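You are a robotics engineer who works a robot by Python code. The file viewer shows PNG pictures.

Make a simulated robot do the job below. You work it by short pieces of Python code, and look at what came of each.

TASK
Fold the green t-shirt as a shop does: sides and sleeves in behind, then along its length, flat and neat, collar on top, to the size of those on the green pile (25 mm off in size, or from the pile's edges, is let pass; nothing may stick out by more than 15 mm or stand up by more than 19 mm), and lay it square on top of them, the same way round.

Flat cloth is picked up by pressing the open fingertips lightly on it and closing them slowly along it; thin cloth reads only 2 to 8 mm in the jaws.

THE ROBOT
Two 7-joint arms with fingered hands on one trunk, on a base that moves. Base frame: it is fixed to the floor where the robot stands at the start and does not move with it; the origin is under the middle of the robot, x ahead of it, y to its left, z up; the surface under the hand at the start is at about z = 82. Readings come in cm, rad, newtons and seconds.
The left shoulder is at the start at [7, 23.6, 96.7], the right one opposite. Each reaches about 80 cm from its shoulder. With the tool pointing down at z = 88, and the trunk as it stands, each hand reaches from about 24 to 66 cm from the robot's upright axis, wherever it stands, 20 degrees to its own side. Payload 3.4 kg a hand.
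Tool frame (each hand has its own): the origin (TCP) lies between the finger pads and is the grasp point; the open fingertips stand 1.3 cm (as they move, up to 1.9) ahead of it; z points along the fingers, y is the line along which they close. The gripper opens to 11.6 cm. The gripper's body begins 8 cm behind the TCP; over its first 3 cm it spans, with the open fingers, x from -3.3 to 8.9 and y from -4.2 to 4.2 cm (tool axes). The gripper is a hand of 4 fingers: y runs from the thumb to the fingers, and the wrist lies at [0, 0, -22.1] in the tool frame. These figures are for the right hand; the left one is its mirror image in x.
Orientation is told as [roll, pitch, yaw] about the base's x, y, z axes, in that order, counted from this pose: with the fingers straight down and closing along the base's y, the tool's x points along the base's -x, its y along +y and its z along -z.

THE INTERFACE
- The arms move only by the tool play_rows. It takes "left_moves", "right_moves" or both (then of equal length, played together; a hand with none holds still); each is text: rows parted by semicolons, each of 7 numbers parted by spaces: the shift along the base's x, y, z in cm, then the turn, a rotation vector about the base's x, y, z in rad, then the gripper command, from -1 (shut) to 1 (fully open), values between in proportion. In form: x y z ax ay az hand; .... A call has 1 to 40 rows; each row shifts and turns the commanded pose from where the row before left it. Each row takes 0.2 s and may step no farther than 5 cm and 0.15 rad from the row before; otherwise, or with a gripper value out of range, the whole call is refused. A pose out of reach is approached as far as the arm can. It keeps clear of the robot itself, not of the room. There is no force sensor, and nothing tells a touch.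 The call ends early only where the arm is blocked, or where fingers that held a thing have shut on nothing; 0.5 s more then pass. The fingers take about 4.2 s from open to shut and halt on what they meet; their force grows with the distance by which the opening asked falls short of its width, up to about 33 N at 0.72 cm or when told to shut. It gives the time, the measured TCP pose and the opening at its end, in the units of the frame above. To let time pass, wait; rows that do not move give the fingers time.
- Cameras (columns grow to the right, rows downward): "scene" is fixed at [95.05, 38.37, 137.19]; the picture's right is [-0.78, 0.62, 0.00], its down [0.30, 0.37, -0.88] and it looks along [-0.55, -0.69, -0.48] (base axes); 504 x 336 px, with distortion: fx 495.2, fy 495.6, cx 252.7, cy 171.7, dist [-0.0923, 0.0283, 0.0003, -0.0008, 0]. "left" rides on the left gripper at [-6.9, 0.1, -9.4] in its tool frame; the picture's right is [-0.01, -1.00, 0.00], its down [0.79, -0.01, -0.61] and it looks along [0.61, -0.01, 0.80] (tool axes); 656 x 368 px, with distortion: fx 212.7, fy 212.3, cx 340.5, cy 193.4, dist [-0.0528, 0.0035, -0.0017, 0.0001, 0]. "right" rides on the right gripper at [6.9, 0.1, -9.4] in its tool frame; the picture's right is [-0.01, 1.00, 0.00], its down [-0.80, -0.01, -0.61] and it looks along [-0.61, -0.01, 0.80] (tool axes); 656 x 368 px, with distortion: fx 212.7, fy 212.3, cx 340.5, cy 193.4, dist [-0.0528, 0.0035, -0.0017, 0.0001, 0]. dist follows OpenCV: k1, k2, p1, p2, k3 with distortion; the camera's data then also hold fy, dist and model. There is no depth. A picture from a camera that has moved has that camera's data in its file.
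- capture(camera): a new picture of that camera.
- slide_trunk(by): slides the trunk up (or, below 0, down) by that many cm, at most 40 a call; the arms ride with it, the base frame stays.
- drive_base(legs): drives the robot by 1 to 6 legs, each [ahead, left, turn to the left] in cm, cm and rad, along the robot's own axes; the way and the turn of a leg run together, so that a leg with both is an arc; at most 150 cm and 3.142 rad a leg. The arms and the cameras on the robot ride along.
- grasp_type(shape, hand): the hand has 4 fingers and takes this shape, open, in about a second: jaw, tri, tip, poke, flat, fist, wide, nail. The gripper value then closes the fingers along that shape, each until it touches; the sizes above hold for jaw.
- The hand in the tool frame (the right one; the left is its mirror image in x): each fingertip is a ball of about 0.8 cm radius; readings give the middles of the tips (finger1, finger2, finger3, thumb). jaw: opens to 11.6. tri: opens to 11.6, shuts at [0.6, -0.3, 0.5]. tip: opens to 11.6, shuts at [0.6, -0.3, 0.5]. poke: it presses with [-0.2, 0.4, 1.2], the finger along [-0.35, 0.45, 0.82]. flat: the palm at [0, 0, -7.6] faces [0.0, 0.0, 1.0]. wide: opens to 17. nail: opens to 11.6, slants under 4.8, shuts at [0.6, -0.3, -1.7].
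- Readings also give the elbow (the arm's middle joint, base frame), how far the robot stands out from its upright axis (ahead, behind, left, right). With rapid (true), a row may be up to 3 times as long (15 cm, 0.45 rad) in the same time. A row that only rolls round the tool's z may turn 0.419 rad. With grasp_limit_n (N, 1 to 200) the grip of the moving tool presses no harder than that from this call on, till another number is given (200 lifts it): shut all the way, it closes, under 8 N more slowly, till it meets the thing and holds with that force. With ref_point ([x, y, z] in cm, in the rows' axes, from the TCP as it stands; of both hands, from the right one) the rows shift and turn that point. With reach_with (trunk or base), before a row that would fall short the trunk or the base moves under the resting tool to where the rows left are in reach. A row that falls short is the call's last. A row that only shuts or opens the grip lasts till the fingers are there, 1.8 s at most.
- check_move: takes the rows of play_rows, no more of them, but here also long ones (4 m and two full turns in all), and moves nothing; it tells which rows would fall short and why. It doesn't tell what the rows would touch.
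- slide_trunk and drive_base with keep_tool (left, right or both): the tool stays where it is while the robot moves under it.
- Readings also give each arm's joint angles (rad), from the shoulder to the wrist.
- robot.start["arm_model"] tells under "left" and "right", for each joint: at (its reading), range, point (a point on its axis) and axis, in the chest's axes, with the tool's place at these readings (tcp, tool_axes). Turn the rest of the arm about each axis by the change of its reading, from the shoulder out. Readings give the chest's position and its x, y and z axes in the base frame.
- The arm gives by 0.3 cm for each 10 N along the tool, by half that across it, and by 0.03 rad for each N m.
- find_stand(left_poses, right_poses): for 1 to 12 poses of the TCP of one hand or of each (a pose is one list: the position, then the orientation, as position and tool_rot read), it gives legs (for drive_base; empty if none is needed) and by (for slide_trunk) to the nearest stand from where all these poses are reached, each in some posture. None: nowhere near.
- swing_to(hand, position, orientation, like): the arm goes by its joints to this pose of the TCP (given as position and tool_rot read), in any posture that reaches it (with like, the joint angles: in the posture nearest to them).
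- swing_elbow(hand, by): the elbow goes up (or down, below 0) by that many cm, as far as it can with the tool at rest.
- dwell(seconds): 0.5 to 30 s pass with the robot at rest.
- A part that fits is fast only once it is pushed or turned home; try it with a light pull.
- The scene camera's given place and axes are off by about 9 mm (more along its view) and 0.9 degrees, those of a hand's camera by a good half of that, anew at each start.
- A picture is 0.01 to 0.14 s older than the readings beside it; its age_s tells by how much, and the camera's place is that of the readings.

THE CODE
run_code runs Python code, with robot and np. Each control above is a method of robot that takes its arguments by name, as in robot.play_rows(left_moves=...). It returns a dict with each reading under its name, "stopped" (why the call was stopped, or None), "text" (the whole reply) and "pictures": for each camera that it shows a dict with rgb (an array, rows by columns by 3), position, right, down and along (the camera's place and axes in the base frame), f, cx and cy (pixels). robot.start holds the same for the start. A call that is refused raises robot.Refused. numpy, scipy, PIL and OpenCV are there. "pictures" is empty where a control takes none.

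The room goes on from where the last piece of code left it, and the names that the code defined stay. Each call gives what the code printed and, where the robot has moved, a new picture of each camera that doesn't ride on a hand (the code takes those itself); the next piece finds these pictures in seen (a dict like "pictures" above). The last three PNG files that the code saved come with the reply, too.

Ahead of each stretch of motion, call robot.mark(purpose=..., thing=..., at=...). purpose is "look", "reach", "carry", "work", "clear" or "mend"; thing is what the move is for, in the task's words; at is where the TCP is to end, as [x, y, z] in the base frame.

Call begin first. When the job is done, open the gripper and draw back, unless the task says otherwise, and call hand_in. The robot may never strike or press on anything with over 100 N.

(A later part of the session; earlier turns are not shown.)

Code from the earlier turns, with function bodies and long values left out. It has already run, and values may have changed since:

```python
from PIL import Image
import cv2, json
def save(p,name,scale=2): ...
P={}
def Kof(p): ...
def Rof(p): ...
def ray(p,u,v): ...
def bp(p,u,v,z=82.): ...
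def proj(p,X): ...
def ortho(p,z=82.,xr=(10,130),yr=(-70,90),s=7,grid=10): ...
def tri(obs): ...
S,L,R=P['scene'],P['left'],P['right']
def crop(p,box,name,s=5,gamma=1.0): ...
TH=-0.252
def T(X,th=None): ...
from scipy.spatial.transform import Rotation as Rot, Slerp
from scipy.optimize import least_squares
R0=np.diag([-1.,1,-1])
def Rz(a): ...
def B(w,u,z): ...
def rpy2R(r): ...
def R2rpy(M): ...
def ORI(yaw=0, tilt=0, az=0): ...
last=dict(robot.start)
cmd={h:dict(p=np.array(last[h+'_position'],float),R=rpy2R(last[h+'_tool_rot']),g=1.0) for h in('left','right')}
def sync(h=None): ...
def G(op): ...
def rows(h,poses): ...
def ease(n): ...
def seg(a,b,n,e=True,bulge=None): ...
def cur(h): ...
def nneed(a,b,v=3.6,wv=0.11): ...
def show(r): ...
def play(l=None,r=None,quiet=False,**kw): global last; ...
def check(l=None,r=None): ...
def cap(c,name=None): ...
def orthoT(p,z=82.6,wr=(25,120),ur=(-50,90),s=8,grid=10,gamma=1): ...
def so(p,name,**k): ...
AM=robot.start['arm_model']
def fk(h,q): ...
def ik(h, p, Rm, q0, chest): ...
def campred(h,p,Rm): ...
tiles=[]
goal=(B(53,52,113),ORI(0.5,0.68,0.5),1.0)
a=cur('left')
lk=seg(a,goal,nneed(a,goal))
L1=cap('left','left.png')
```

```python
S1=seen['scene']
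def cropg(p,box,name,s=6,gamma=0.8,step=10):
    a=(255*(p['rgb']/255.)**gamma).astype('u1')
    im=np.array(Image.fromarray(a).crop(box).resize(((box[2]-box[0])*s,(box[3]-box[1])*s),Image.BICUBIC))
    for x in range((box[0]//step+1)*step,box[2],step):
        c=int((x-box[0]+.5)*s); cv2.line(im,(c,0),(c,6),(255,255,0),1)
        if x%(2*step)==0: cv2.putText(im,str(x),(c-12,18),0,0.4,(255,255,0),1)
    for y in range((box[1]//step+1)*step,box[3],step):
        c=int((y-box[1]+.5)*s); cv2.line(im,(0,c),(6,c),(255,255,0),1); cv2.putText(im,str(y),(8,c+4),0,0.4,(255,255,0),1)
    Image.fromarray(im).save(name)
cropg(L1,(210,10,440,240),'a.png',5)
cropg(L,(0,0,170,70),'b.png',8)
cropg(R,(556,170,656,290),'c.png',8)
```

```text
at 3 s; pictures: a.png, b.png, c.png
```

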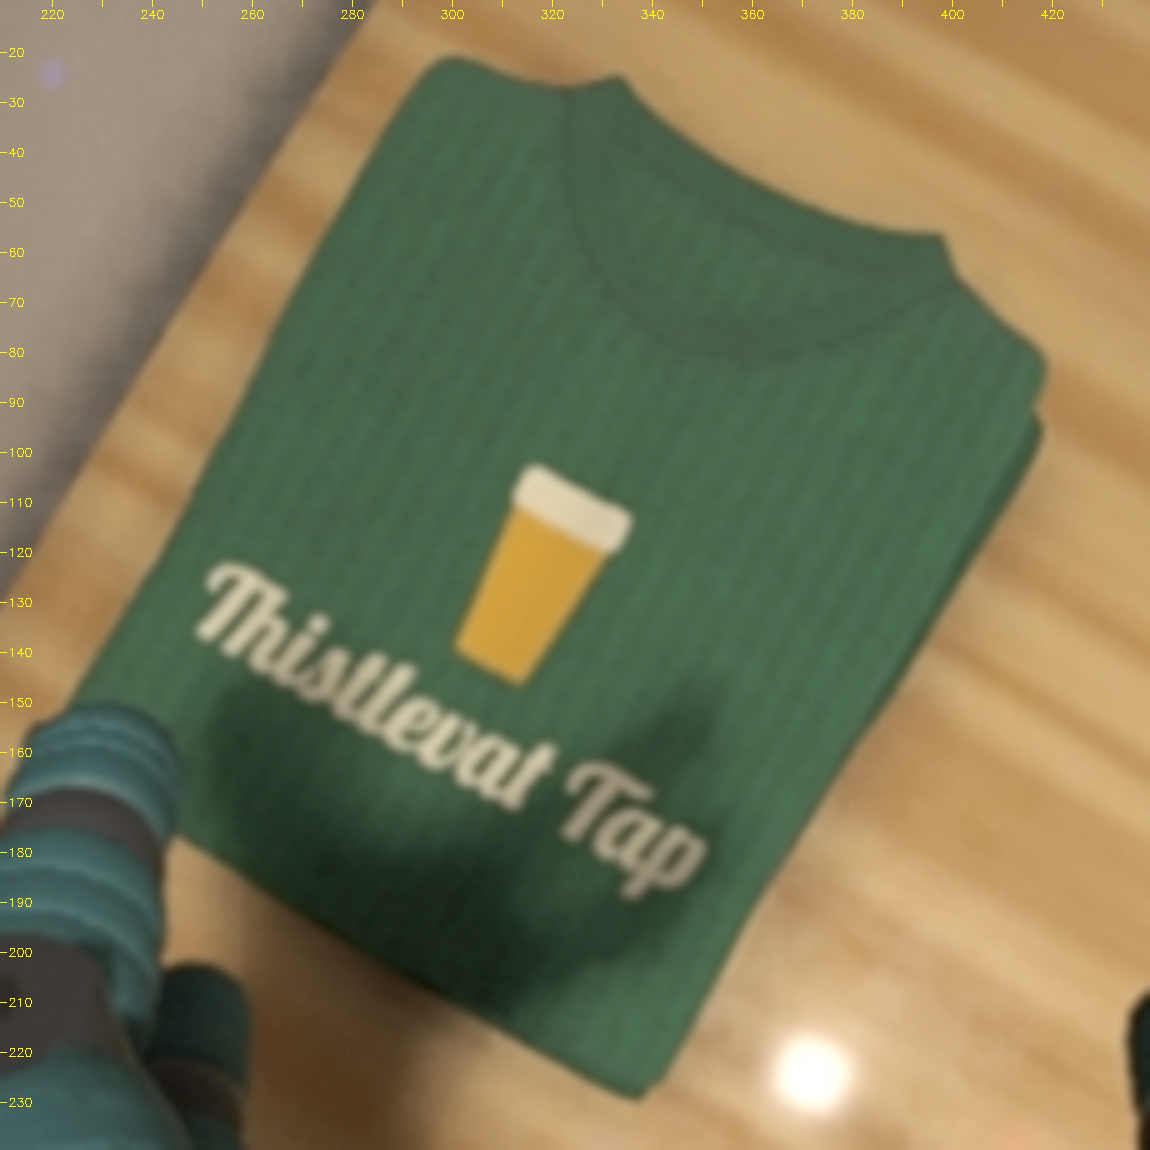

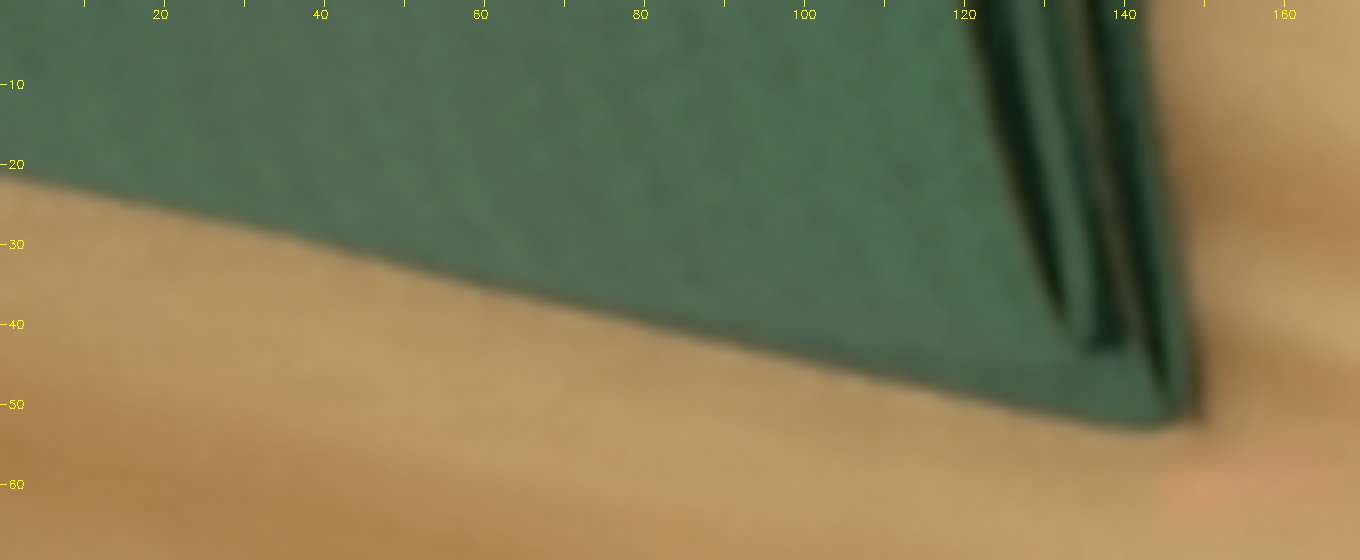

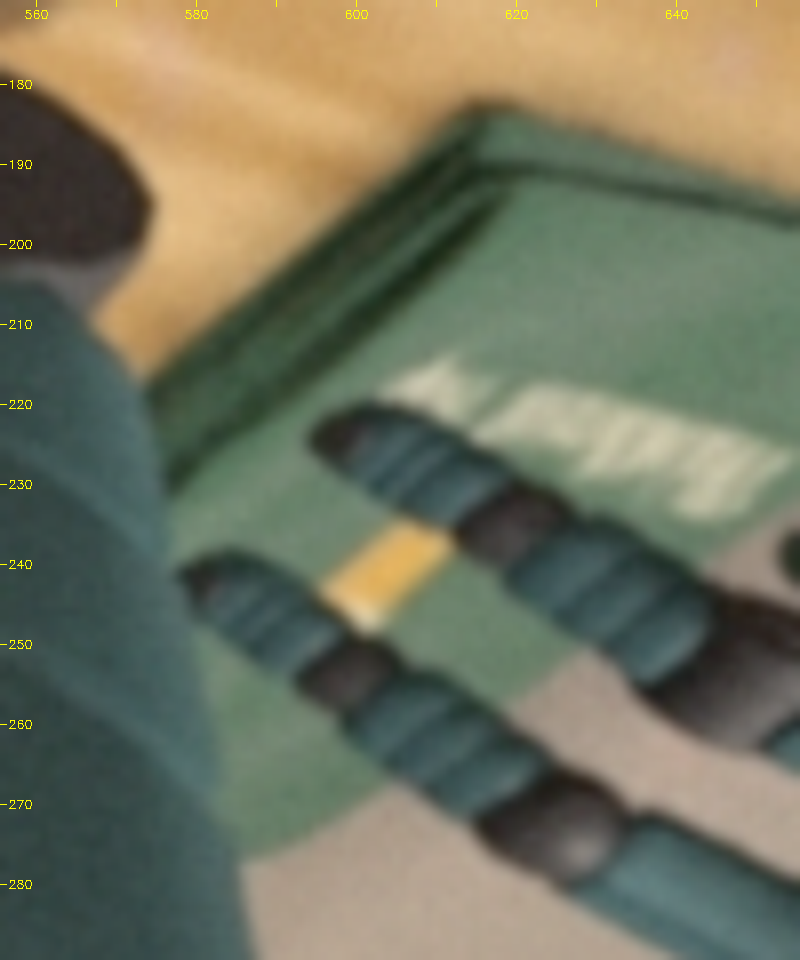

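```python
R1=cap('right')
print(tri([(L1,312.2,111.2),(R,602.5,246.5)]), tri([(L1,331.5,120),(R,596,243.5)]), tri([(L1,336.5,192),(R,612,214)]))
cropg(R1,(540,80,656,300),'a.png',5)
cropg(L1,(440,30,656,368),'b.png',3)
cropg(R1,(220,80,480,310),'c.png',4)
```

```text
(array([77.93040383, 46.2853995 , 86.30795644]), [array([-1. ,  1.3]), array([-0.8,  0.8])]) (array([76.73913223, 42.58619687, 86.44057498]), [array([-2.5,  3.3]), array([-1.9,  2. ])]) (array([64.6942719 , 38.21884052, 86.28970043]), [array([-0.9,  1.1]), array([-1. ,  0.7])])
at 3 s; pictures: a.png, b.png, c.png
```

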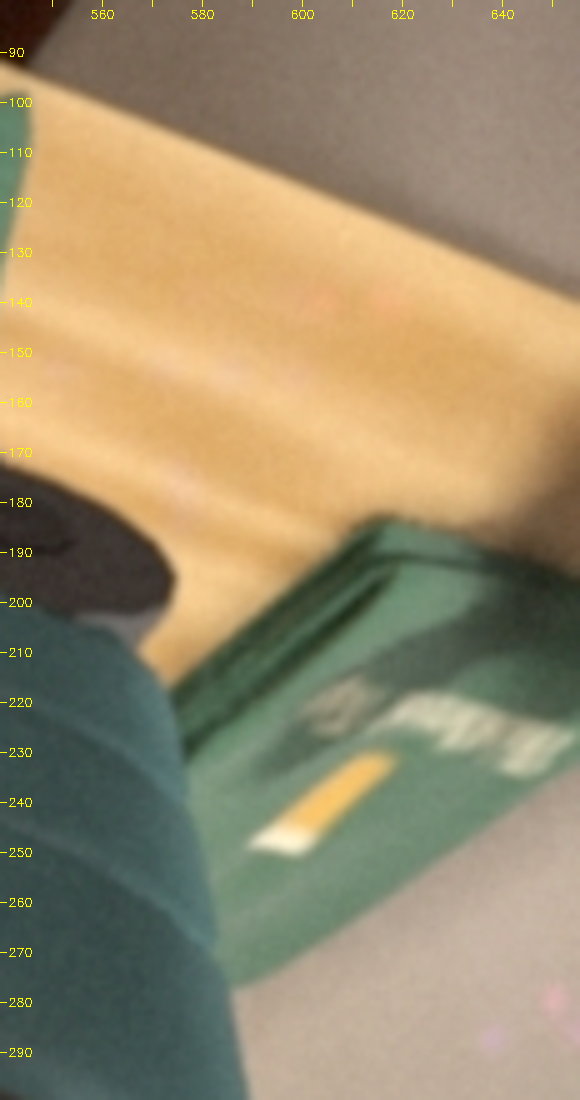

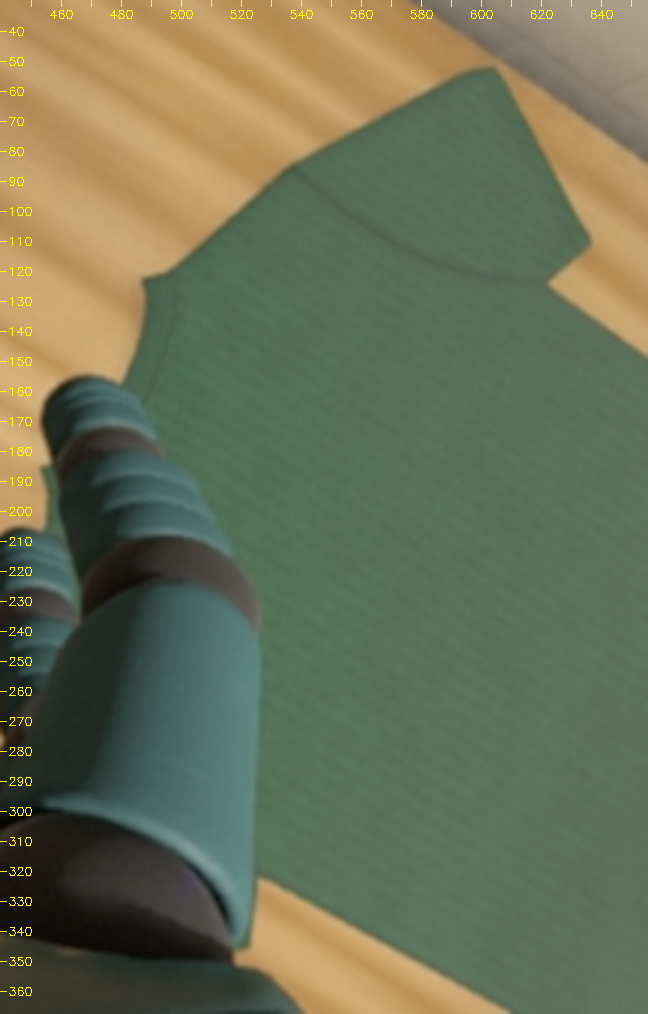

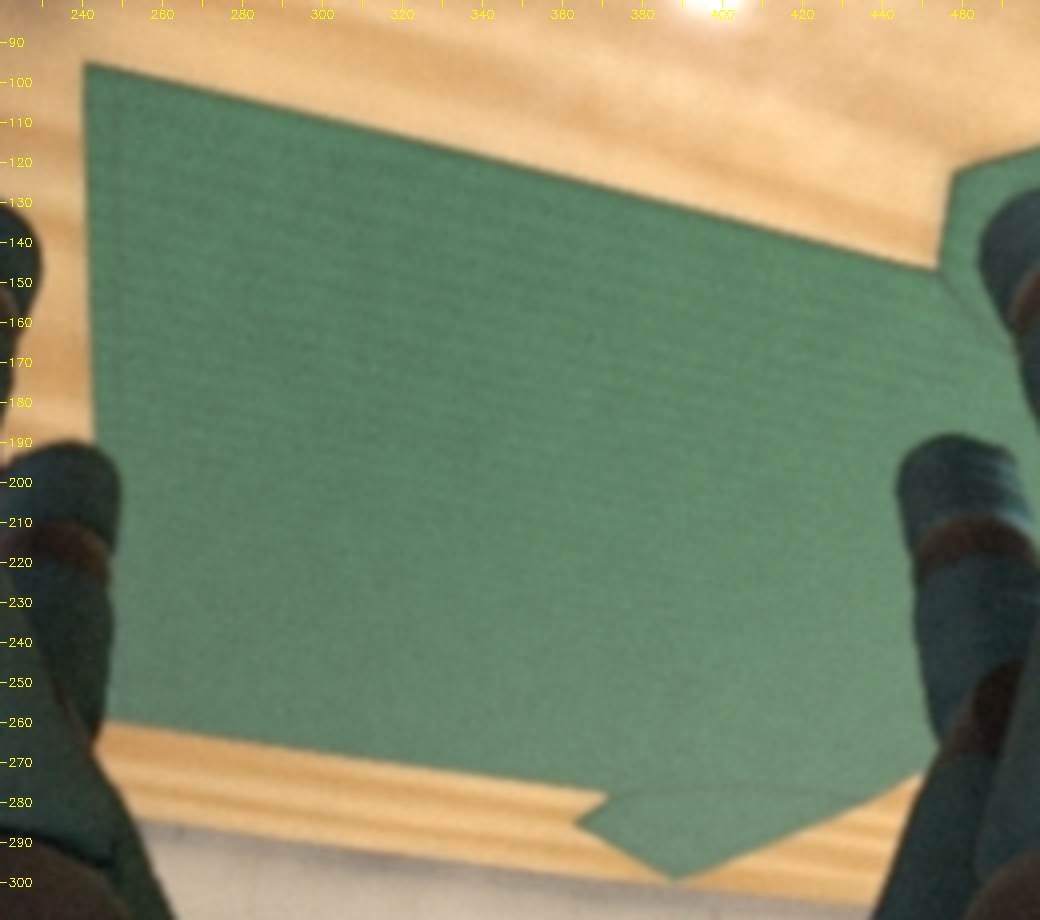

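```python
CAL={c:np.zeros(6) for c in('scene','left','right')}
def adj(p,c,cal=None):
    d=(CAL if cal is None else cal)[c]; q=dict(p); Rm=Rof(p)
    q['position']=np.array(p['position'])+Rm.T@d[:3]
    R2=Rot.from_rotvec(d[3:]).as_matrix()@Rm
    q['right'],q['down'],q['along']=R2; return q
IM={'S':(S,'scene'),'L':(L,'left'),'R':(R1,'right'),'L1':(L1,'left')}
OBS={ 'hemN':[('S',213,168),('L',638,183),('R',240.3,94.7)],
 'pitN':[('S',298.5,272),('L',466,124),('R',454,147.3)],
 'cuffN':[('S',316,257.5),('L',461,154),('R',457.7,122.3)],
 'tipN':[('S',401.5,290),('L',367,176),('R',546,98.5)],
 'pitF':[('R',371.7,277.7),('L1',621.7,124)],
 'cuffF':[('R',363,285.3),('L1',637,110)],
 'tipF':[('R',388.5,299.7),('L1',603.5,51)],
 'g1*':[('R',614,229.7),('L1',313.5,146.7)],
 'g2*':[('R',619,232),('L1',300.5,139.3)],
 'g3*':[('R',589,248.7),('L1',337,112.5)],
 'g4*':[('R',599.5,250.5),('L1',315.5,101.8)]}
def BA(verbose=True):
    names=list(OBS); X0=[tri([(IM[i][0],u,v) for i,u,v in OBS[n]])[0] for n in names]
    def unpack(x):
        cal={c:x[6*i:6*i+6] for i,c in enumerate(('scene','left','right'))}; X=x[19:].reshape(-1,3); return cal,x[18],X
    def f(x):
        cal,z,X=unpack(x); r=[]
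        for c in cal: k=1 if c=='scene' else .6; r+=list(cal[c][:3]/(.55*k))+list(cal[c][3:]/(.009*k))
        cams={i:adj(p,c,cal) for i,(p,c) in IM.items()}
        for n,Xi in zip(names,X):
            if not n.endswith('*'): r.append((Xi[2]-z)/.05)
            for i,u,v in OBS[n]: r+=list((np.array(proj(cams[i],Xi))-[u,v])/.7)
        return np.array(r,float)
    s=least_squares(f,np.r_[np.zeros(18),82.6,np.ravel(X0)]); cal,z,X=unpack(s.x)
    cov=np.linalg.inv(s.jac.T@s.jac); print('z',z,'+-',cov[18,18]**.5,'rms',np.sqrt(np.mean(s.fun**2)))
    for c in cal: CAL[c]=cal[c]; print(c,cal[c].round(4))
    for n,Xi in zip(names,X): print(n,T(Xi).round(2))
    return z
ZC=BA()
q=adj(L1,'left')
print('shirt',[T(bp(q,*a,ZC)).round(1) for a in[(486.5,122.3),(453,185),(536,85),(526,322),(609,367),(655,148)]])
print('pile',[T(bp(q,*a,86.0)).round(1) for a in[(298,20.5),(290,30),(333.5,24.5),(398,56.5),(419,81),(224,150),(246,177),(337,230),(359,194),(262,82),(365,48.5)]])
print('pile low',[T(bp(q,*a,83.5)).round(1) for a in[(418,95),(392,141),(342,226)]], T(bp(adj(L,'left'),148,53,83.2)).round(1),T(bp(adj(L,'left'),135,43,85.3)).round(1),T(bp(adj(R1,'right'),616,182.5,83)).round(1))
```

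```text
z 82.84321873573225 +- 0.3578566856350378 rms 0.5303496942777558
scene [-1.530e-02  6.290e-02 -3.409e-01 -2.900e-03  3.000e-04 -8.400e-03]
left [-0.2719  0.0488 -0.3427 -0.0036 -0.0036  0.0059]
right [-0.1837  0.2821  0.3178  0.0045  0.0052 -0.0004]
hemN [ 49.16 -36.74  82.85]
pitN [49.07  4.66 82.84]
cuffN [44.44  2.54 82.85]
tipN [36.29 15.96 82.86]
pitF [98.41  4.43 82.81]
cuffF [103.57   2.42  82.86]
tipF [111.77  15.65  82.84]
g1* [58.6  61.2  85.63]
g2* [58.77 64.04 85.53]
g3* [66.38 60.48 86.04]
g4* [66.23 65.   86.07]
shirt [array([81.4, 33.3, 82.8]), array([66.3, 33.5, 82.8]), array([94.7, 27.1, 82.8]), array([49. ,  5.4, 82.8]), array([ 48.8, -19.1,  82.8]), array([98.1, -5.8, 82.8])]
pile [array([78.9, 76.3, 86. ]), array([76.4, 76.6, 86. ]), array([81.6, 69.8, 86. ]), array([82. , 55.7, 86. ]), array([79.7, 49.9, 86. ]), array([49.9, 75.5, 86. ]), array([47.6, 69.3, 86. ]), array([47.4, 49.8, 86. ]), array([55.1, 49.5, 86. ]), array([64.7, 75.9, 86. ]), array([80.2, 62. , 86. ])]
pile low [array([78.7, 48.6, 83.5]), array([67.7, 48.7, 83.5]), array([48.2, 49.1, 83.5])] [46.9 48.8 83.2] [48.2 48.6 85.3] [46.8 49.3 83. ]
at 3 s; pictures: none, as the robot has not moved
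```

```python
def base(): 
    x,y,h=last['robot x, y, heading']; t=T([x,y,0]); return t[0],t[1],h-TH
def leg_to(w,u,hd=0.):
    x,y,h=last['robot x, y, heading']; d=Rz(-h)@(B(w,u,0)-[x,y,0]); dh=TH+hd-h
    if abs(dh)>1e-3:
        V=np.array([[np.sin(dh),-(1-np.cos(dh))],[1-np.cos(dh),np.sin(dh)]])/dh; d[:2]=np.linalg.solve(V,d[:2])
    return [round(float(d[0]),2),round(float(d[1]),2),round(float(dh),4)]
def drive(w,u,hd=0.,**k):
    global last
    last=robot.drive_base(legs=[leg_to(w,u,hd)],**k); sync(); show(last); print('base T',np.round(base(),3))
def trunk(by,**k):
    global last
    last=robot.slide_trunk(by=by,**k); sync(); show(last)
robot.mark(purpose='reach',thing='green t-shirt',at=B(36.8,-42,112.5).round(1).tolist())
drive(0,-12)
R2=cap('right'); L2=cap('left','left.png'); crop(R2,(0,0,656,368),'right.png',2,0.6)
```

```text
t 4.5 stopped None base [-3.18, -11.53, -0.265] chest z 96.67
  left T [ 64.56  24.31 112.96] cmd [ 64.56  24.31 112.96] rot [0.003, -0.681, -0.021] open 11.59 q [2.445, 0.513, -2.162, 0.735, -1.237, 1.414, -1.23] elb [ 24.  23. 115.]
  right T [ 36.12 -42.47 112.53] cmd [ 36.12 -42.47 112.53] rot [0.002, 0.002, -0.267] open 11.59 q [-0.058, 2.557, 0.546, 1.356, -0.579, 1.991, 1.915] elb [ 10. -50. 120.]
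base T [ -0.205 -11.959  -0.013]
at 5 s; pictures: scene, left.png, right.png
```

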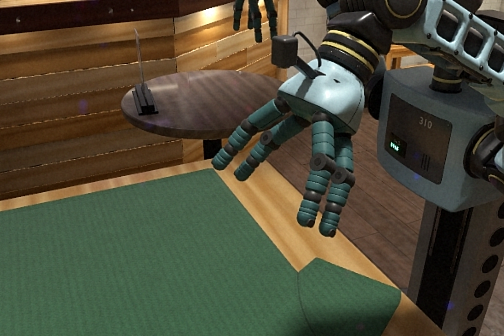

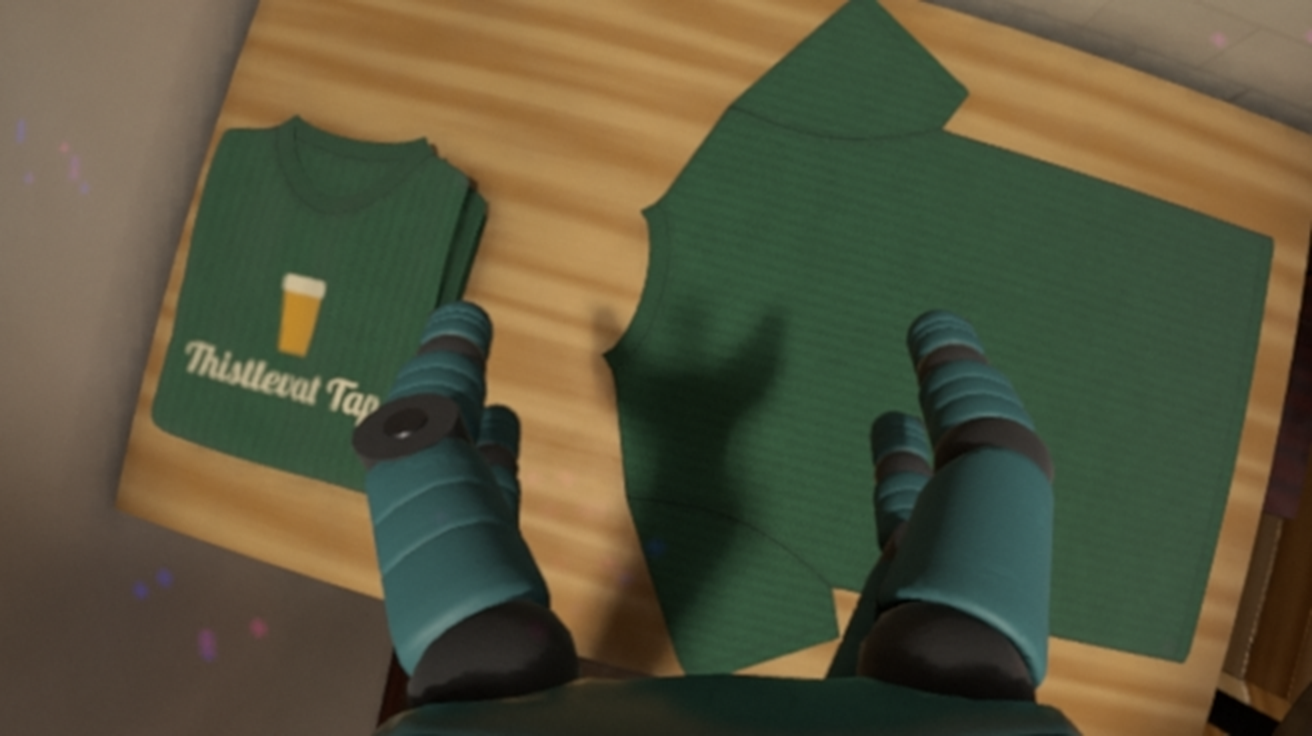

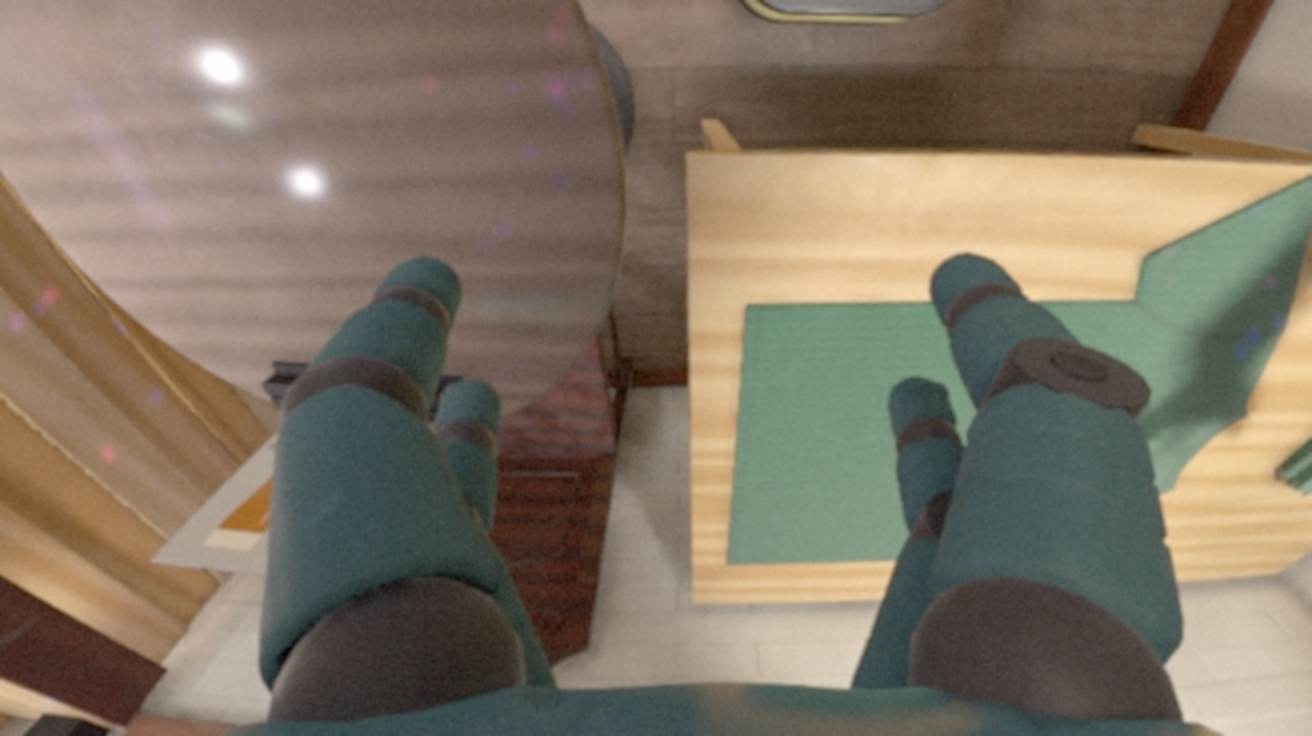

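```python
IM['L2']=(L2,'left'); IM['R2']=(R2,'right')
def sub(p,u,v):
    # corner refine on the green/wood contrast
    a=p['rgb'].astype('f4'); g=cv2.GaussianBlur(a[...,0],(0,0),0.6)
    c=cv2.cornerSubPix(g,np.array([[[u,v]]],'f4'),(5,5),(-1,-1),(3,40,1e-3))[0,0]; return (float(c[0]),float(c[1])) if np.hypot(c[0]-u,c[1]-v)<2.5 else (u,v)
OBS['hemN']+=[('L2',592,330.5),('R2',373.5,152)]
OBS['pitN']+=[('L2',416.5,294),('R2',568,149)]
OBS['cuffN']+=[('L2',419,318.5),('R2',571,127.5)]
OBS['pitF']+=[('L2',471.5,64.5)]; OBS['cuffF']+=[('L2',484.5,46)]
OBS['hemF']=[('L2',636.5,119),('R2',363.5,281.5)]
OBS['neckF']=[('L2',320.5,105),('L1',486.5,122.3)]
OBS['neckN']=[('L2',301.5,177.5),('L1',453,185)]
OBS['g1*']+=[('L2',152.5,177.5)]; OBS['g2*']+=[('L2',139.5,175.5)]
OBS['c1*']=[('L2',148,57),('L1',333.5,24)]; OBS['c2*']=[('L2',213,68),('L1',398,56)]
for n in OBS:
    if n[:3] in('hem','pit','cuf'): OBS[n]=[(i,*sub(IM[i][0],u,v)) for i,u,v in OBS[n]]
ZC=BA()
q=adj(R2,'right')
print('legs',T(bp(q,350,60,0)),T(bp(q,360,59,0)),T(bp(q,567,66,0)),T(bp(q,570,62,0)))
for z in(10,20,30): print('base',T(bp(q,371,0,z)),T(bp(q,420,11,z)),T(bp(q,474,0,z)))
print('table',[T(bp(q,*a,ZC-.2)).round(1) for a in[(343,77),(500,77),(346.5,301.5)]], 'round',T(bp(q,312,100,76)),T(bp(q,312,100,88)))
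d=ray(L,398,262); d2=ray(L,342,262)
for x in(-12,-8,-4,0): print(x,(L['position']+d*(x-58.76)/d[0]).round(1),(L['position']+d2*(x-58.76)/d2[0]).round(1))
S2=seen['scene']; 
for nm,(u,v) in dict(chestBR=(455,211),colL=(424,205),colL2=(410,310),colR=(490,215)).items():
    d=T(ray(S2,u,v)); o=T(S2['position']); print(nm,[(o+d*(w-o[0])/d[0]).round(1) for w in(-8,0,10)])
```

```text
z 82.36695879878093 +- 0.19390013426205685 rms 0.5724611171165584
scene [-5.800e-03  2.296e-01 -4.524e-01 -1.000e-04 -3.000e-04 -8.900e-03]
left [-2.717e-01 -1.893e-01 -7.479e-01  7.000e-04  2.900e-03  1.180e-02]
right [-1.743e-01  1.093e-01  4.534e-01  4.500e-03  5.300e-03 -2.000e-04]
hemN [ 49.15 -36.74  82.37]
pitN [49.13  4.63 82.33]
cuffN [44.48  2.54 82.39]
tipN [36.2  16.12 82.39]
pitF [99.1   4.56 82.35]
cuffF [104.17   2.51  82.37]
tipF [112.37  15.96  82.36]
g1* [58.73 61.73 85.07]
g2* [58.72 64.54 85.08]
g3* [66.53 60.99 85.6 ]
g4* [66.38 65.61 85.58]
hemF [ 98.68 -36.99  82.38]
neckF [81.88 33.39 82.36]
neckN [66.46 33.39 82.36]
c1* [82.87 71.12 84.36]
c2* [83.54 56.43 84.15]
legs [ 40.11975186 -38.63082572   0.        ] [ 39.79847763 -33.71458107   0.        ] [42.32628474 74.64428223  0.        ] [40.43780275 75.26844355  0.        ]
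base [ 18.14613015 -30.50582877  10.        ] [ 21.88777372 -10.23174739  10.        ] [18.09823483 11.26598147 10.        ]
base [ 19.17057571 -31.58714437  20.        ] [ 22.5769921  -13.12949022  20.        ] [19.12697151  6.44218048 20.        ]
base [ 20.19502127 -32.66845997  30.        ] [ 23.26621047 -16.02723305  30.        ] [20.15570818  1.61837948 30.        ]
table [array([ 35.5, -42.5,  82.2]), array([ 35.6, -15.8,  82.2]), array([113.7, -42.6,  82.2])] round [ 40.43819842 -48.84378     76.        ] [ 37.58185773 -47.19463613  88.        ]
-12 [-12.  -11.8  64.9] [-12.   10.   64.8]
-8 [ -8.  -10.5  67.7] [-8.  10.1 67.6]
-4 [-4.  -9.2 70.4] [-4.  10.1 70.3]
0 [ 0.  -7.9 73.2] [ 0.  10.2 73.1]
chestBR [array([ -8. , -14. ,  68.5]), array([ 0. , -7.4, 74.6]), array([10. ,  0.9, 82.2])]
colL [array([ -8. , -24.8,  64.1]), array([  0. , -17.3,  70.6]), array([10. , -7.8, 78.7])]
colL2 [array([ -8. , -21.8,  27.3]), array([  0. , -14.5,  37. ]), array([10. , -5.4, 49.2])]
colR [array([-8. , -3.8, 73.4]), array([ 0. ,  1.9, 79.1]), array([10. ,  9.1, 86.1])]
at 5 s; pictures: none, as the robot has not moved
```

```python
ZT=82.2
def simik(h,poses,chest,q0=None):
    q=np.array(last[h+'_joint angles'] if q0 is None else q0); out=[]
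    for p,Rm,g in poses:
        q,e=ik(h,p,Rm,q,chest); out.append((q,e))
    return out
def arc(P0,P1,hgt,R_0,R_1,n,g=-1.):
    sl=Slerp([0,1],Rot.from_matrix([R_0,R_1])); out=[]
    for t in ease(n):
        a=np.pi*t; s=(1-np.cos(a))/2
        out.append((P0+(P1-P0)*s+np.array([0,0,hgt*np.sin(a)]),sl(min(t,1)).as_matrix(),g))
    return out
d2r=np.pi/180
for ch in [(16,-5,96.7,0),(17.5,-5,96.7,0),(17.5,-5,102,0)]:
    print(ch)
    gl=(B(41.5,12,83.8),ORI(121.5*d2r),0); gr=(B(51.6,-33.6,83.8),ORI(90*d2r),0)
    off=B(ch[0],ch[1]+12,0)
    l0=cur('left'); l0=(l0[0]+off,l0[1],1); r0=cur('right'); r0=(r0[0]+off,r0[1],1)
    pl=seg(l0,gl,8)+arc(gl[0],B(78.5,13,84.5),15,gl[1],ORI(58.5*d2r),6)
    pr=seg(r0,gr,8)+arc(gr[0],B(68,-33.6,84.5),6,gr[1],gr[1],6)
    for h,pp in(('left',pl),('right',pr)):
        o=simik(h,pp,ch); print(h,'maxerr',round(max(e for q,e in o),2),o[7][0].round(2),o[-1][0].round(2))
```

```text
(16, -5, 96.7, 0)
left maxerr 2.36 [ 2.92  0.74 -2.45  2.46 -0.75  1.19  1.65] [ 1.92  0.16 -2.17  0.59 -0.93  1.58 -0.22]
right maxerr 0.0 [-0.27  1.97  0.48  2.23 -1.15  1.48  0.79] [-0.78  2.45  0.69  1.48 -0.95  1.37  0.45]
(17.5, -5, 96.7, 0)
left maxerr 3.43 [ 2.92  0.73 -2.42  2.46 -0.72  1.21  1.66] [ 1.98  0.25 -2.15  0.8  -0.96  1.54 -0.13]
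right maxerr 0.0 [-0.21  1.91  0.45  2.29 -1.17  1.52  0.82] [-0.73  2.41  0.68  1.56 -0.97  1.37  0.48]
(17.5, -5, 102, 0)
left maxerr 4.77 [ 2.77  0.58 -2.52  2.46 -0.82  0.99  1.67] [ 1.95  0.25 -2.28  0.87 -0.9   1.39 -0.13]
right maxerr 0.0 [-0.27  1.91  0.33  2.33 -1.3   1.38  0.84] [-0.81  2.4   0.63  1.61 -1.01  1.24  0.51]
at 5 s; pictures: none, as the robot has not moved
```

```python
cn=np.array([0.853,0.521]); ce=np.array([44.48,2.54])*0.42+np.array([36.2,16.12])*0.58
GL=ce+cn*2.5; GR=np.array([49.15+2.5,-33.7])
robot.mark(purpose='reach',thing='near sleeve and hem corner of the green t-shirt',at=B(*GL,89).round(1).tolist())
drive(14,-4)
gl=(B(*GL,89),ORI(121.5*d2r),G(4.0)); gr=(B(*GR,89),ORI(90*d2r),G(4.0))
a,b=cur('left'),cur('right'); n=max(nneed(a,gl),nneed(b,gr),15)
pl,pr=seg(a,gl,n),seg(b,gr,n); print(n); check(pl,pr)
```

```text
t 6.6 stopped None base [12.81, -7.5, -0.25] chest z 96.69
  left T [ 78.11  33.23 113.04] cmd [ 78.11  33.23 113.04] rot [0.004, -0.681, -0.007] open 11.59 q [2.445, 0.513, -2.162, 0.737, -1.237, 1.414, -1.23] elb [ 38.  31. 115.]
  right T [ 50.65 -33.96 112.54] cmd [ 50.65 -33.96 112.54] rot [0.002, 0.002, -0.251] open 11.59 q [-0.056, 2.557, 0.546, 1.356, -0.579, 1.991, 1.915] elb [ 25. -41. 120.]
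base T [ 1.4275e+01 -4.0690e+00  2.0000e-03]
18
every row is in reach
left fingertips at the last pose, as now bent (base frame): [[36.5, 0.9, 88.5], [37.6, -2.8, 88.5], [50.2, 1.1, 88.5], [49.1, 4.7, 88.5]]
right fingertips at the last pose, as now bent (base frame): [[34.7, -45.7, 88.5], [35.6, -42.0, 88.5], [48.4, -45.3, 88.6], [47.5, -49.0, 88.6]]
at 7 s; pictures: scene
```

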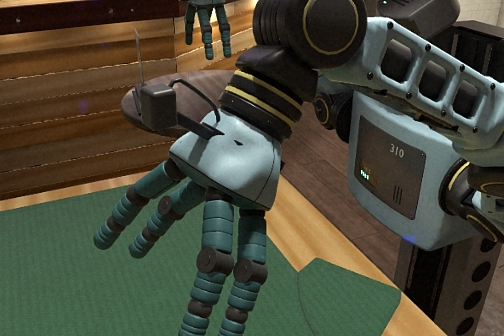

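```python
L3=cap('left'); R3=cap('right')
play(pl,pr); print(last['left_fingertips'],last['right_fingertips'])
L4=cap('left','left.png'); R4=cap('right','right.png')
```

```text
t 11.6 stopped None base [12.82, -7.49, -0.25] chest z 96.66
  left T [41.82 11.71 89.  ] cmd [41.81 11.72 89.  ] rot [-0.002, 0.0, 1.866] open 3.89 q [2.611, 0.951, -1.993, 2.398, -0.855, 1.494, 1.834] elb [ 31.  40. 112.]
  right T [ 51.56 -33.74  89.07] cmd [ 51.65 -33.7   89.  ] rot [0.002, 0.0, 1.316] open 4.0 q [-0.279, 2.016, 0.609, 2.077, -1.054, 1.607, 0.716] elb [ 27. -52. 109.]
[[-1.87, 2.91, 0.57], [1.91, 2.83, 0.52], [1.87, -2.86, 0.48], [-1.89, -2.84, 0.45]] [[1.91, 2.8, 0.52], [-1.89, 2.79, 0.51], [-1.9, -2.79, 0.52], [1.92, -2.93, 0.45]]
at 12 s; pictures: scene, left.png, right.png
```

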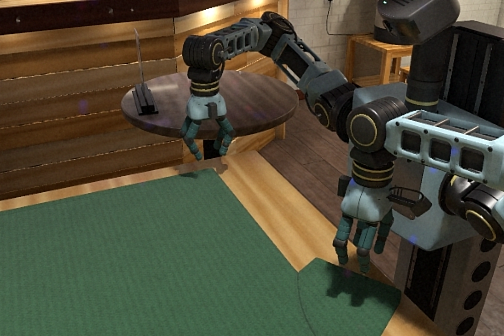

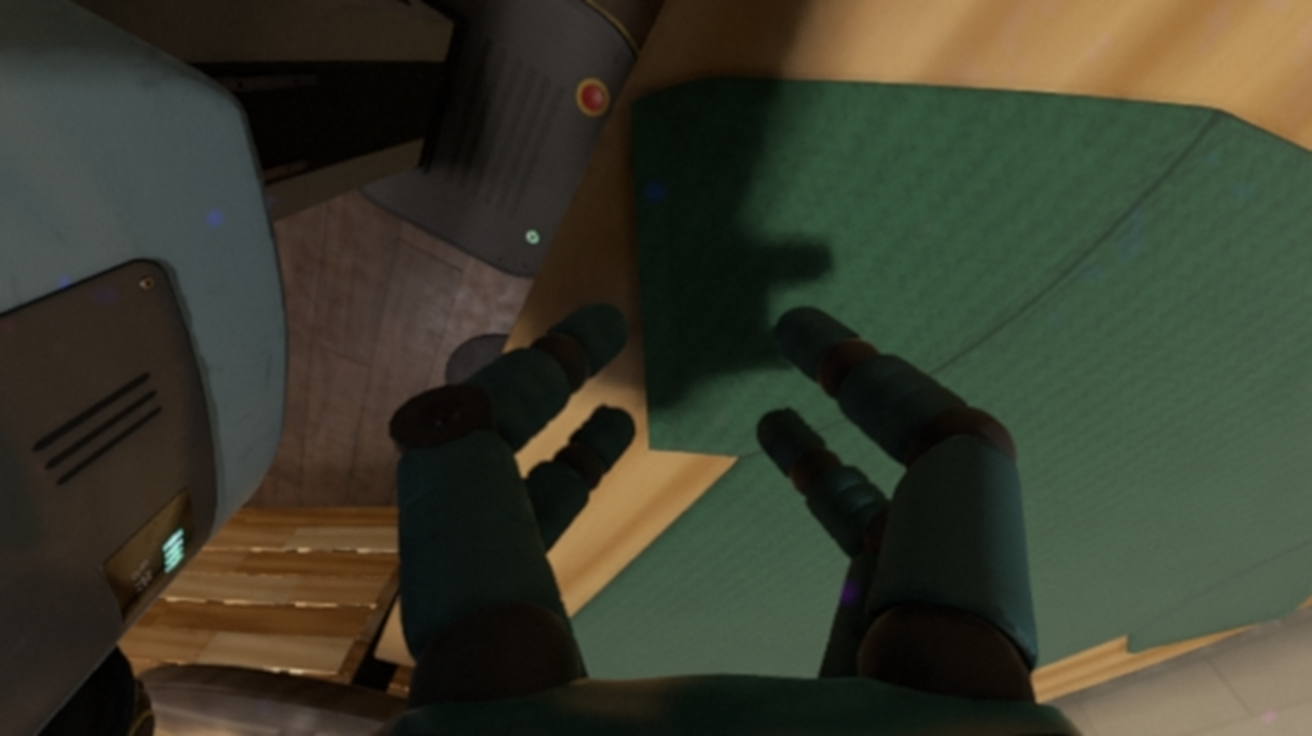

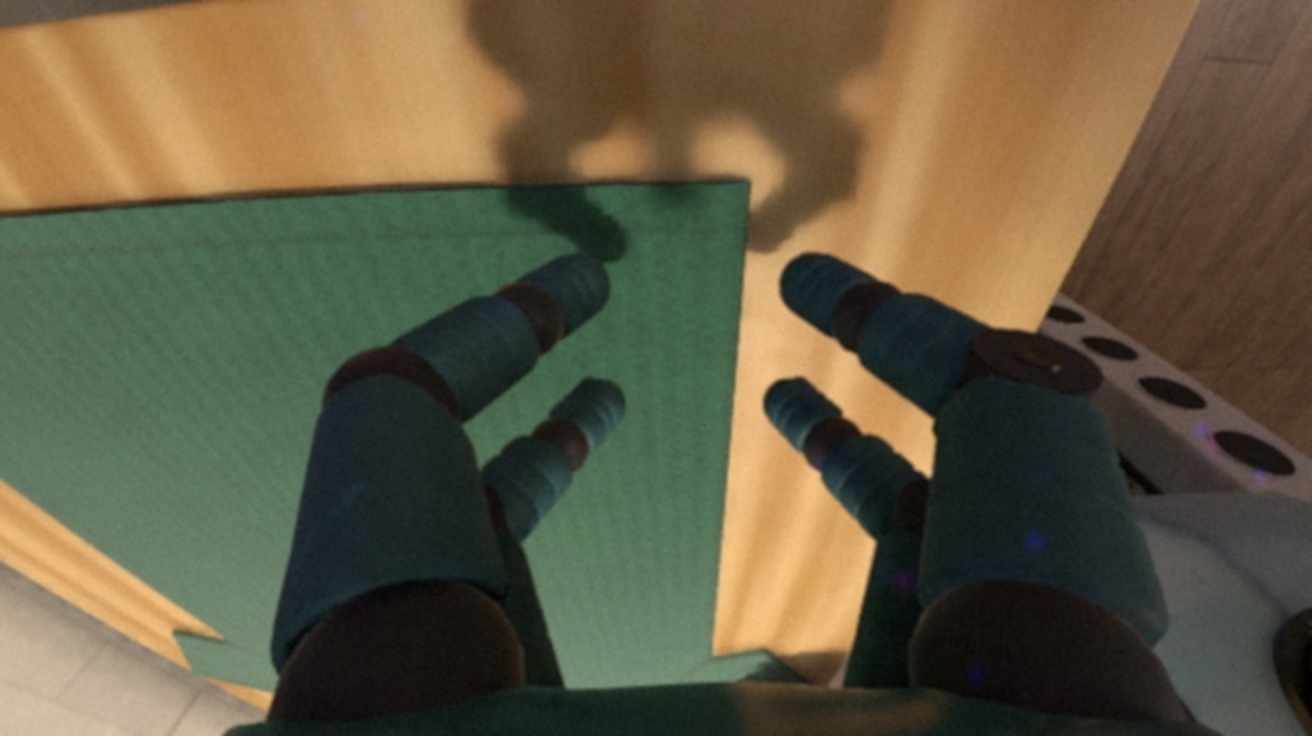

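```python
cropg(L4,(260,130,450,250),'a.png',6,0.5); cropg(R4,(250,80,450,230),'b.png',6,0.5)
def tipsW(r,h):
    return np.array(r[h+'_position'])+np.array(r[h+'_fingertips'])@rpy2R(r[h+'_tool_rot']).T
TW={'L4':tipsW(last,'left'),'R4':tipsW(last,'right')}
print(np.array(proj(adj(L4,'left'),TW['L4'])).T,np.array(proj(adj(R4,'right'),TW['R4'])).T)
S4=seen['scene']; print(np.array(proj(adj(S4,'scene'),TW['L4'])).T,np.array(proj(adj(S4,'scene'),TW['R4'])).T)
```

```text
[[294.06071039 159.39996734]
 [301.81430925 210.60408467]
 [387.94839144 212.0808905 ]
 [397.97150226 162.06699567]] [[401.6533815  150.53633685]
 [391.34017402 208.29713428]
 [298.82928326 208.96724948]
 [285.61990372 152.10760989]]
[[379.29340722 249.42791299]
 [357.45566759 241.71836622]
 [342.75258543 259.87795014]
 [365.28109896 268.1749151 ]] [[214.82292963 145.36718336]
 [220.71573652 151.99205232]
 [196.87804035 156.89935884]
 [190.86125047 149.79617268]]
at 12 s; pictures: a.png, b.png
```

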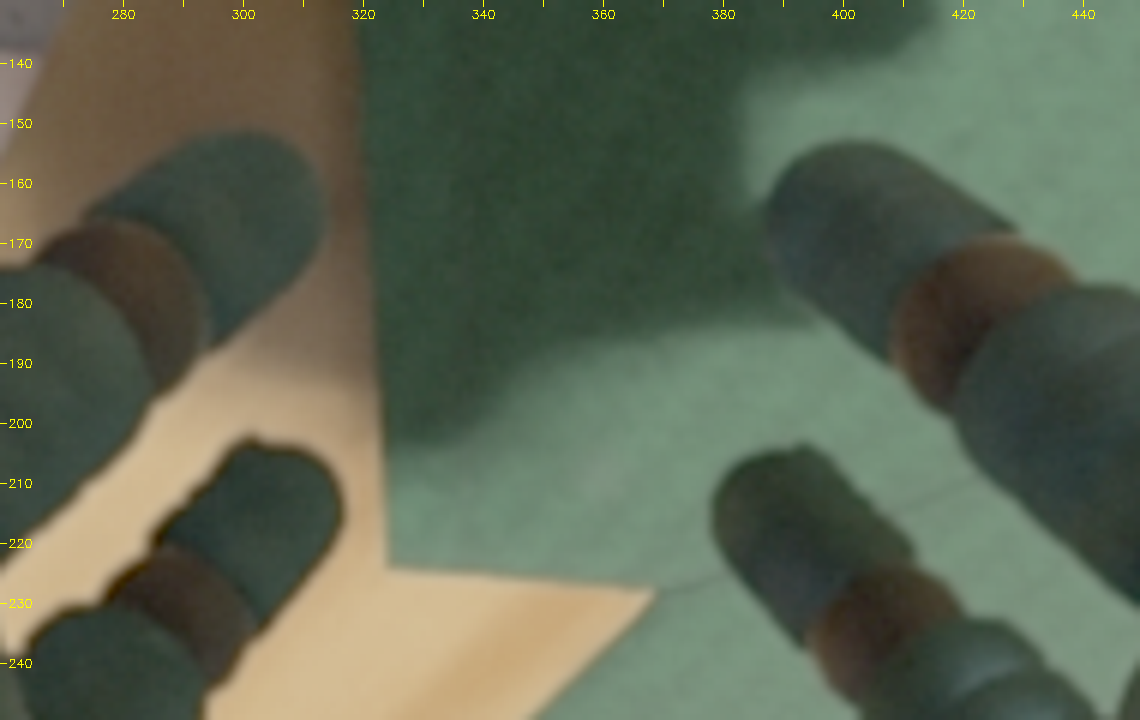

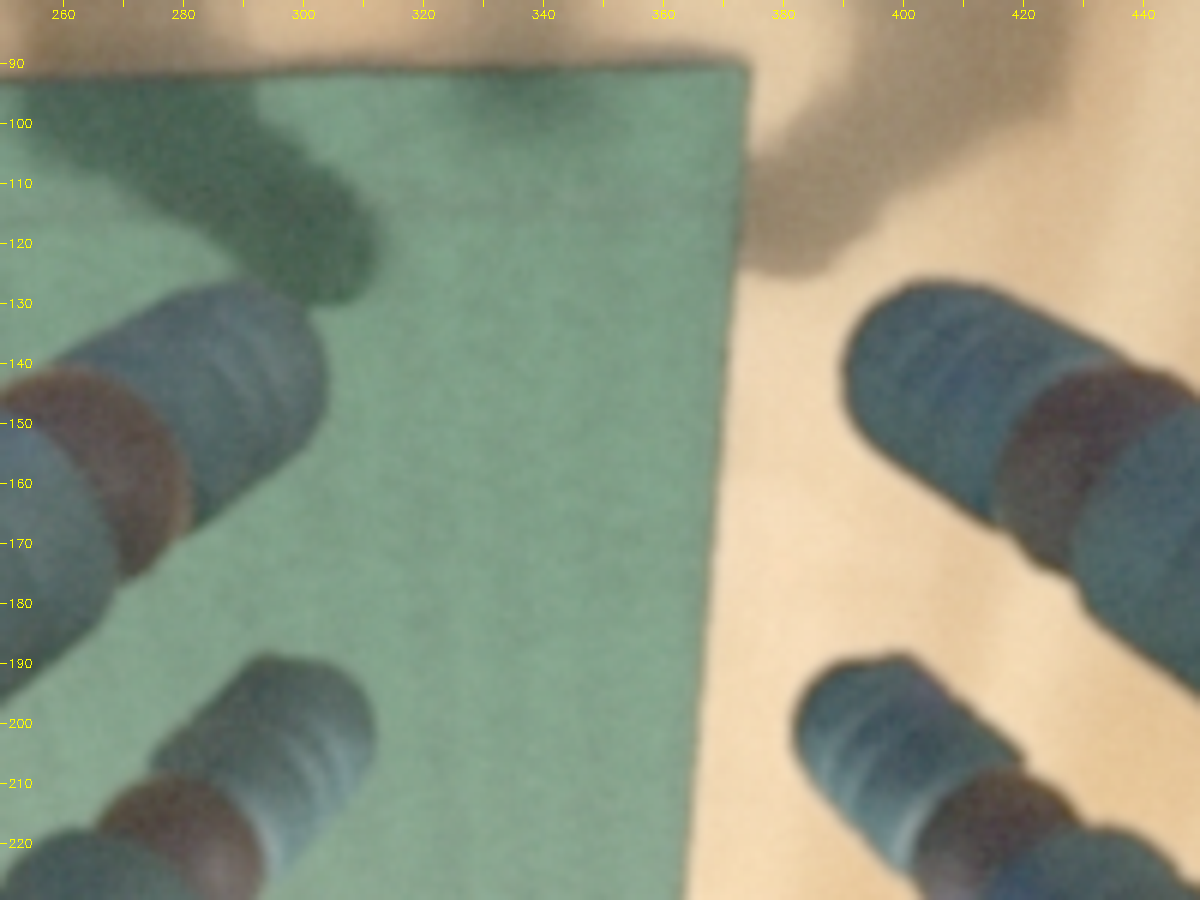

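```python
IM['L4']=(L4,'left'); IM['R4']=(R4,'right')
OBS['cuffN']+=[('L4',324.3,224.3)]; OBS['pitN']+=[('L4',369,228)]; OBS['tipN']+=[('L4',315.3,51)]; OBS['hemN']+=[('R4',374,90.3)]
KN=[('L4',TW['L4'][i],uv) for i,uv in enumerate([(299,165.5),(304.7,215.5),(390,216),(401.3,167)])]+[('R4',TW['R4'][i],uv) for i,uv in enumerate([(406,142),(394.5,202),(299,202),(288,142.3)])]
def BA():
    names=list(OBS); X0=[tri([(IM[i][0],u,v) for i,u,v in OBS[n]])[0] for n in names]
    def unpack(x):
        cal={c:x[6*i:6*i+6] for i,c in enumerate(('scene','left','right'))}; X=x[19:].reshape(-1,3); return cal,x[18],X
    def f(x):
        cal,z,X=unpack(x); r=[]
        for c in cal: k=1 if c=='scene' else .8; r+=list(cal[c][:3]/(.55*k))+list(cal[c][3:]/(.009*k))
        cams={i:adj(p,c,cal) for i,(p,c) in IM.items()}
        for n,Xi in zip(names,X):
            if not n.endswith('*'): r.append((Xi[2]-z)/.05)
            for i,u,v in OBS[n]: r+=list((np.array(proj(cams[i],Xi))-[u,v])/(1.5 if i[-1]=='4' else .7))
        for i,Xk,uv in KN: r+=list((np.array(proj(cams[i],Xk))-uv)/1.0)
        return np.array(r,float)
    s=least_squares(f,np.r_[np.zeros(18),82.6,np.ravel(X0)]); cal,z,X=unpack(s.x)
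    cov=np.linalg.inv(s.jac.T@s.jac); print('z',z,'+-',cov[18,18]**.5,'rms',np.sqrt(np.mean(s.fun**2)))
    for c in cal: CAL[c]=cal[c]; print(c,cal[c].round(4))
    for n,Xi in zip(names,X): print(n,T(Xi).round(2))
    print(s.fun[-16:].round(1))
    return z
np.set_printoptions(suppress=True,linewidth=160)
ZC=BA()
print('near',[T(bp(adj(L4,'left'),*a,ZC)).round(2) for a in[(324.3,224.3),(319,135),(315.3,51)]],[T(bp(adj(R4,'right'),*a,ZC)).round(2) for a in[(374,90.3),(364,225)]])
print(T(TW['L4'][0]),T(TW['L4'][1]),T(TW['R4'][0]),T(TW['R4'][1]))
```

```text
z 82.24055439652722 +- 0.08718029993858156 rms 0.6037909681714626
scene [ 0.0549  0.3443 -0.8897  0.001   0.0021 -0.0089]
left [-0.4669 -0.4677 -0.8208  0.0003  0.003   0.0131]
right [-0.3423  0.5552  0.6374  0.0006  0.0017  0.001 ]
hemN [ 49.48 -36.71  82.23]
pitN [49.36  4.86 82.21]
cuffN [44.72  2.76 82.27]
tipN [36.34 16.39 82.26]
pitF [99.52  4.76 82.23]
cuffF [104.61   2.7   82.25]
tipF [112.82  16.21  82.23]
g1* [58.89 62.07 85.06]
g2* [58.87 64.89 85.08]
g3* [66.71 61.35 85.57]
g4* [66.55 65.98 85.57]
hemF [ 99.13 -36.92  82.25]
neckF [82.2  33.68 82.24]
neckN [66.71 33.67 82.24]
c1* [83.09 71.53 84.35]
c2* [83.78 56.8  84.14]
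[-1.2 -0.9  0.2 -0.7  0.6  0.3 -0.2  0.5 -0.7 -0.3 -0.4 -0.1  1.2  0.5 -0.6  0.7]
near [array([44.74,  2.72, 82.24]), array([39.27, 11.45, 82.24]), array([36.23, 16.42, 82.24])] [array([ 49.56, -36.72,  82.24]), array([ 49.54, -23.4 ,  82.24])]
[38.36463334 11.79112434 88.42418114] [40.39960516  8.60464138 88.47434104] [ 48.7547633  -35.6414754   88.55560104] [ 48.77540927 -31.84151828  88.56558102]
at 12 s; pictures: none, as the robot has not moved
```

```python
cn=np.array([0.851,0.525]); GL=np.array([41.82,11.71])+0.32*cn; GR=np.array([52.05,-33.7])
gl=(B(*GL,83.3),ORI(121.5*d2r),G(4.0)); gr=(B(*GR,83.3),ORI(90*d2r),G(4.0))
def down(a,b,fr=(.3,.58,.78,.9,.96,1)):
    sl=Slerp([0,1],Rot.from_matrix([a[1],b[1]]))
    return [(a[0]+(b[0]-a[0])*np.array([min(1,t*1.4),min(1,t*1.4),t]),sl(min(1,t*1.4)).as_matrix(),b[2]) for t in fr]
robot.mark(purpose='reach',thing='near sleeve and hem corner of the green t-shirt',at=gl[0].round(1).tolist())
play(down(cur('left'),gl),down(cur('right'),gr)); print(last['left_fingertips'],last['right_fingertips'])
L5=cap('left','left.png'); R5=cap('right','right.png')
```

```text
t 13.4 stopped None base [12.82, -7.5, -0.25] chest z 96.67
  left T [42.08 11.91 83.52] cmd [42.09 11.88 83.3 ] rot [-0.007, 0.002, 1.866] open 3.93 q [2.51, 0.962, -2.084, 2.491, -1.035, 1.375, 1.885] elb [ 33.  41. 110.]
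  right T [ 52.   -33.7   83.52] cmd [ 52.05 -33.7   83.3 ] rot [-0.003, 0.002, 1.316] open 3.98 q [-0.353, 1.99, 0.527, 2.145, -1.169, 1.473, 0.74] elb [ 28. -52. 108.]
[[-1.87, 2.91, 0.57], [1.91, 2.83, 0.52], [1.93, -2.7, 0.41], [-1.89, -2.84, 0.45]] [[1.91, 2.8, 0.52], [-1.89, 2.79, 0.51], [-1.9, -2.79, 0.52], [1.91, -2.84, 0.49]]
at 13 s; pictures: scene, left.png, right.png
```

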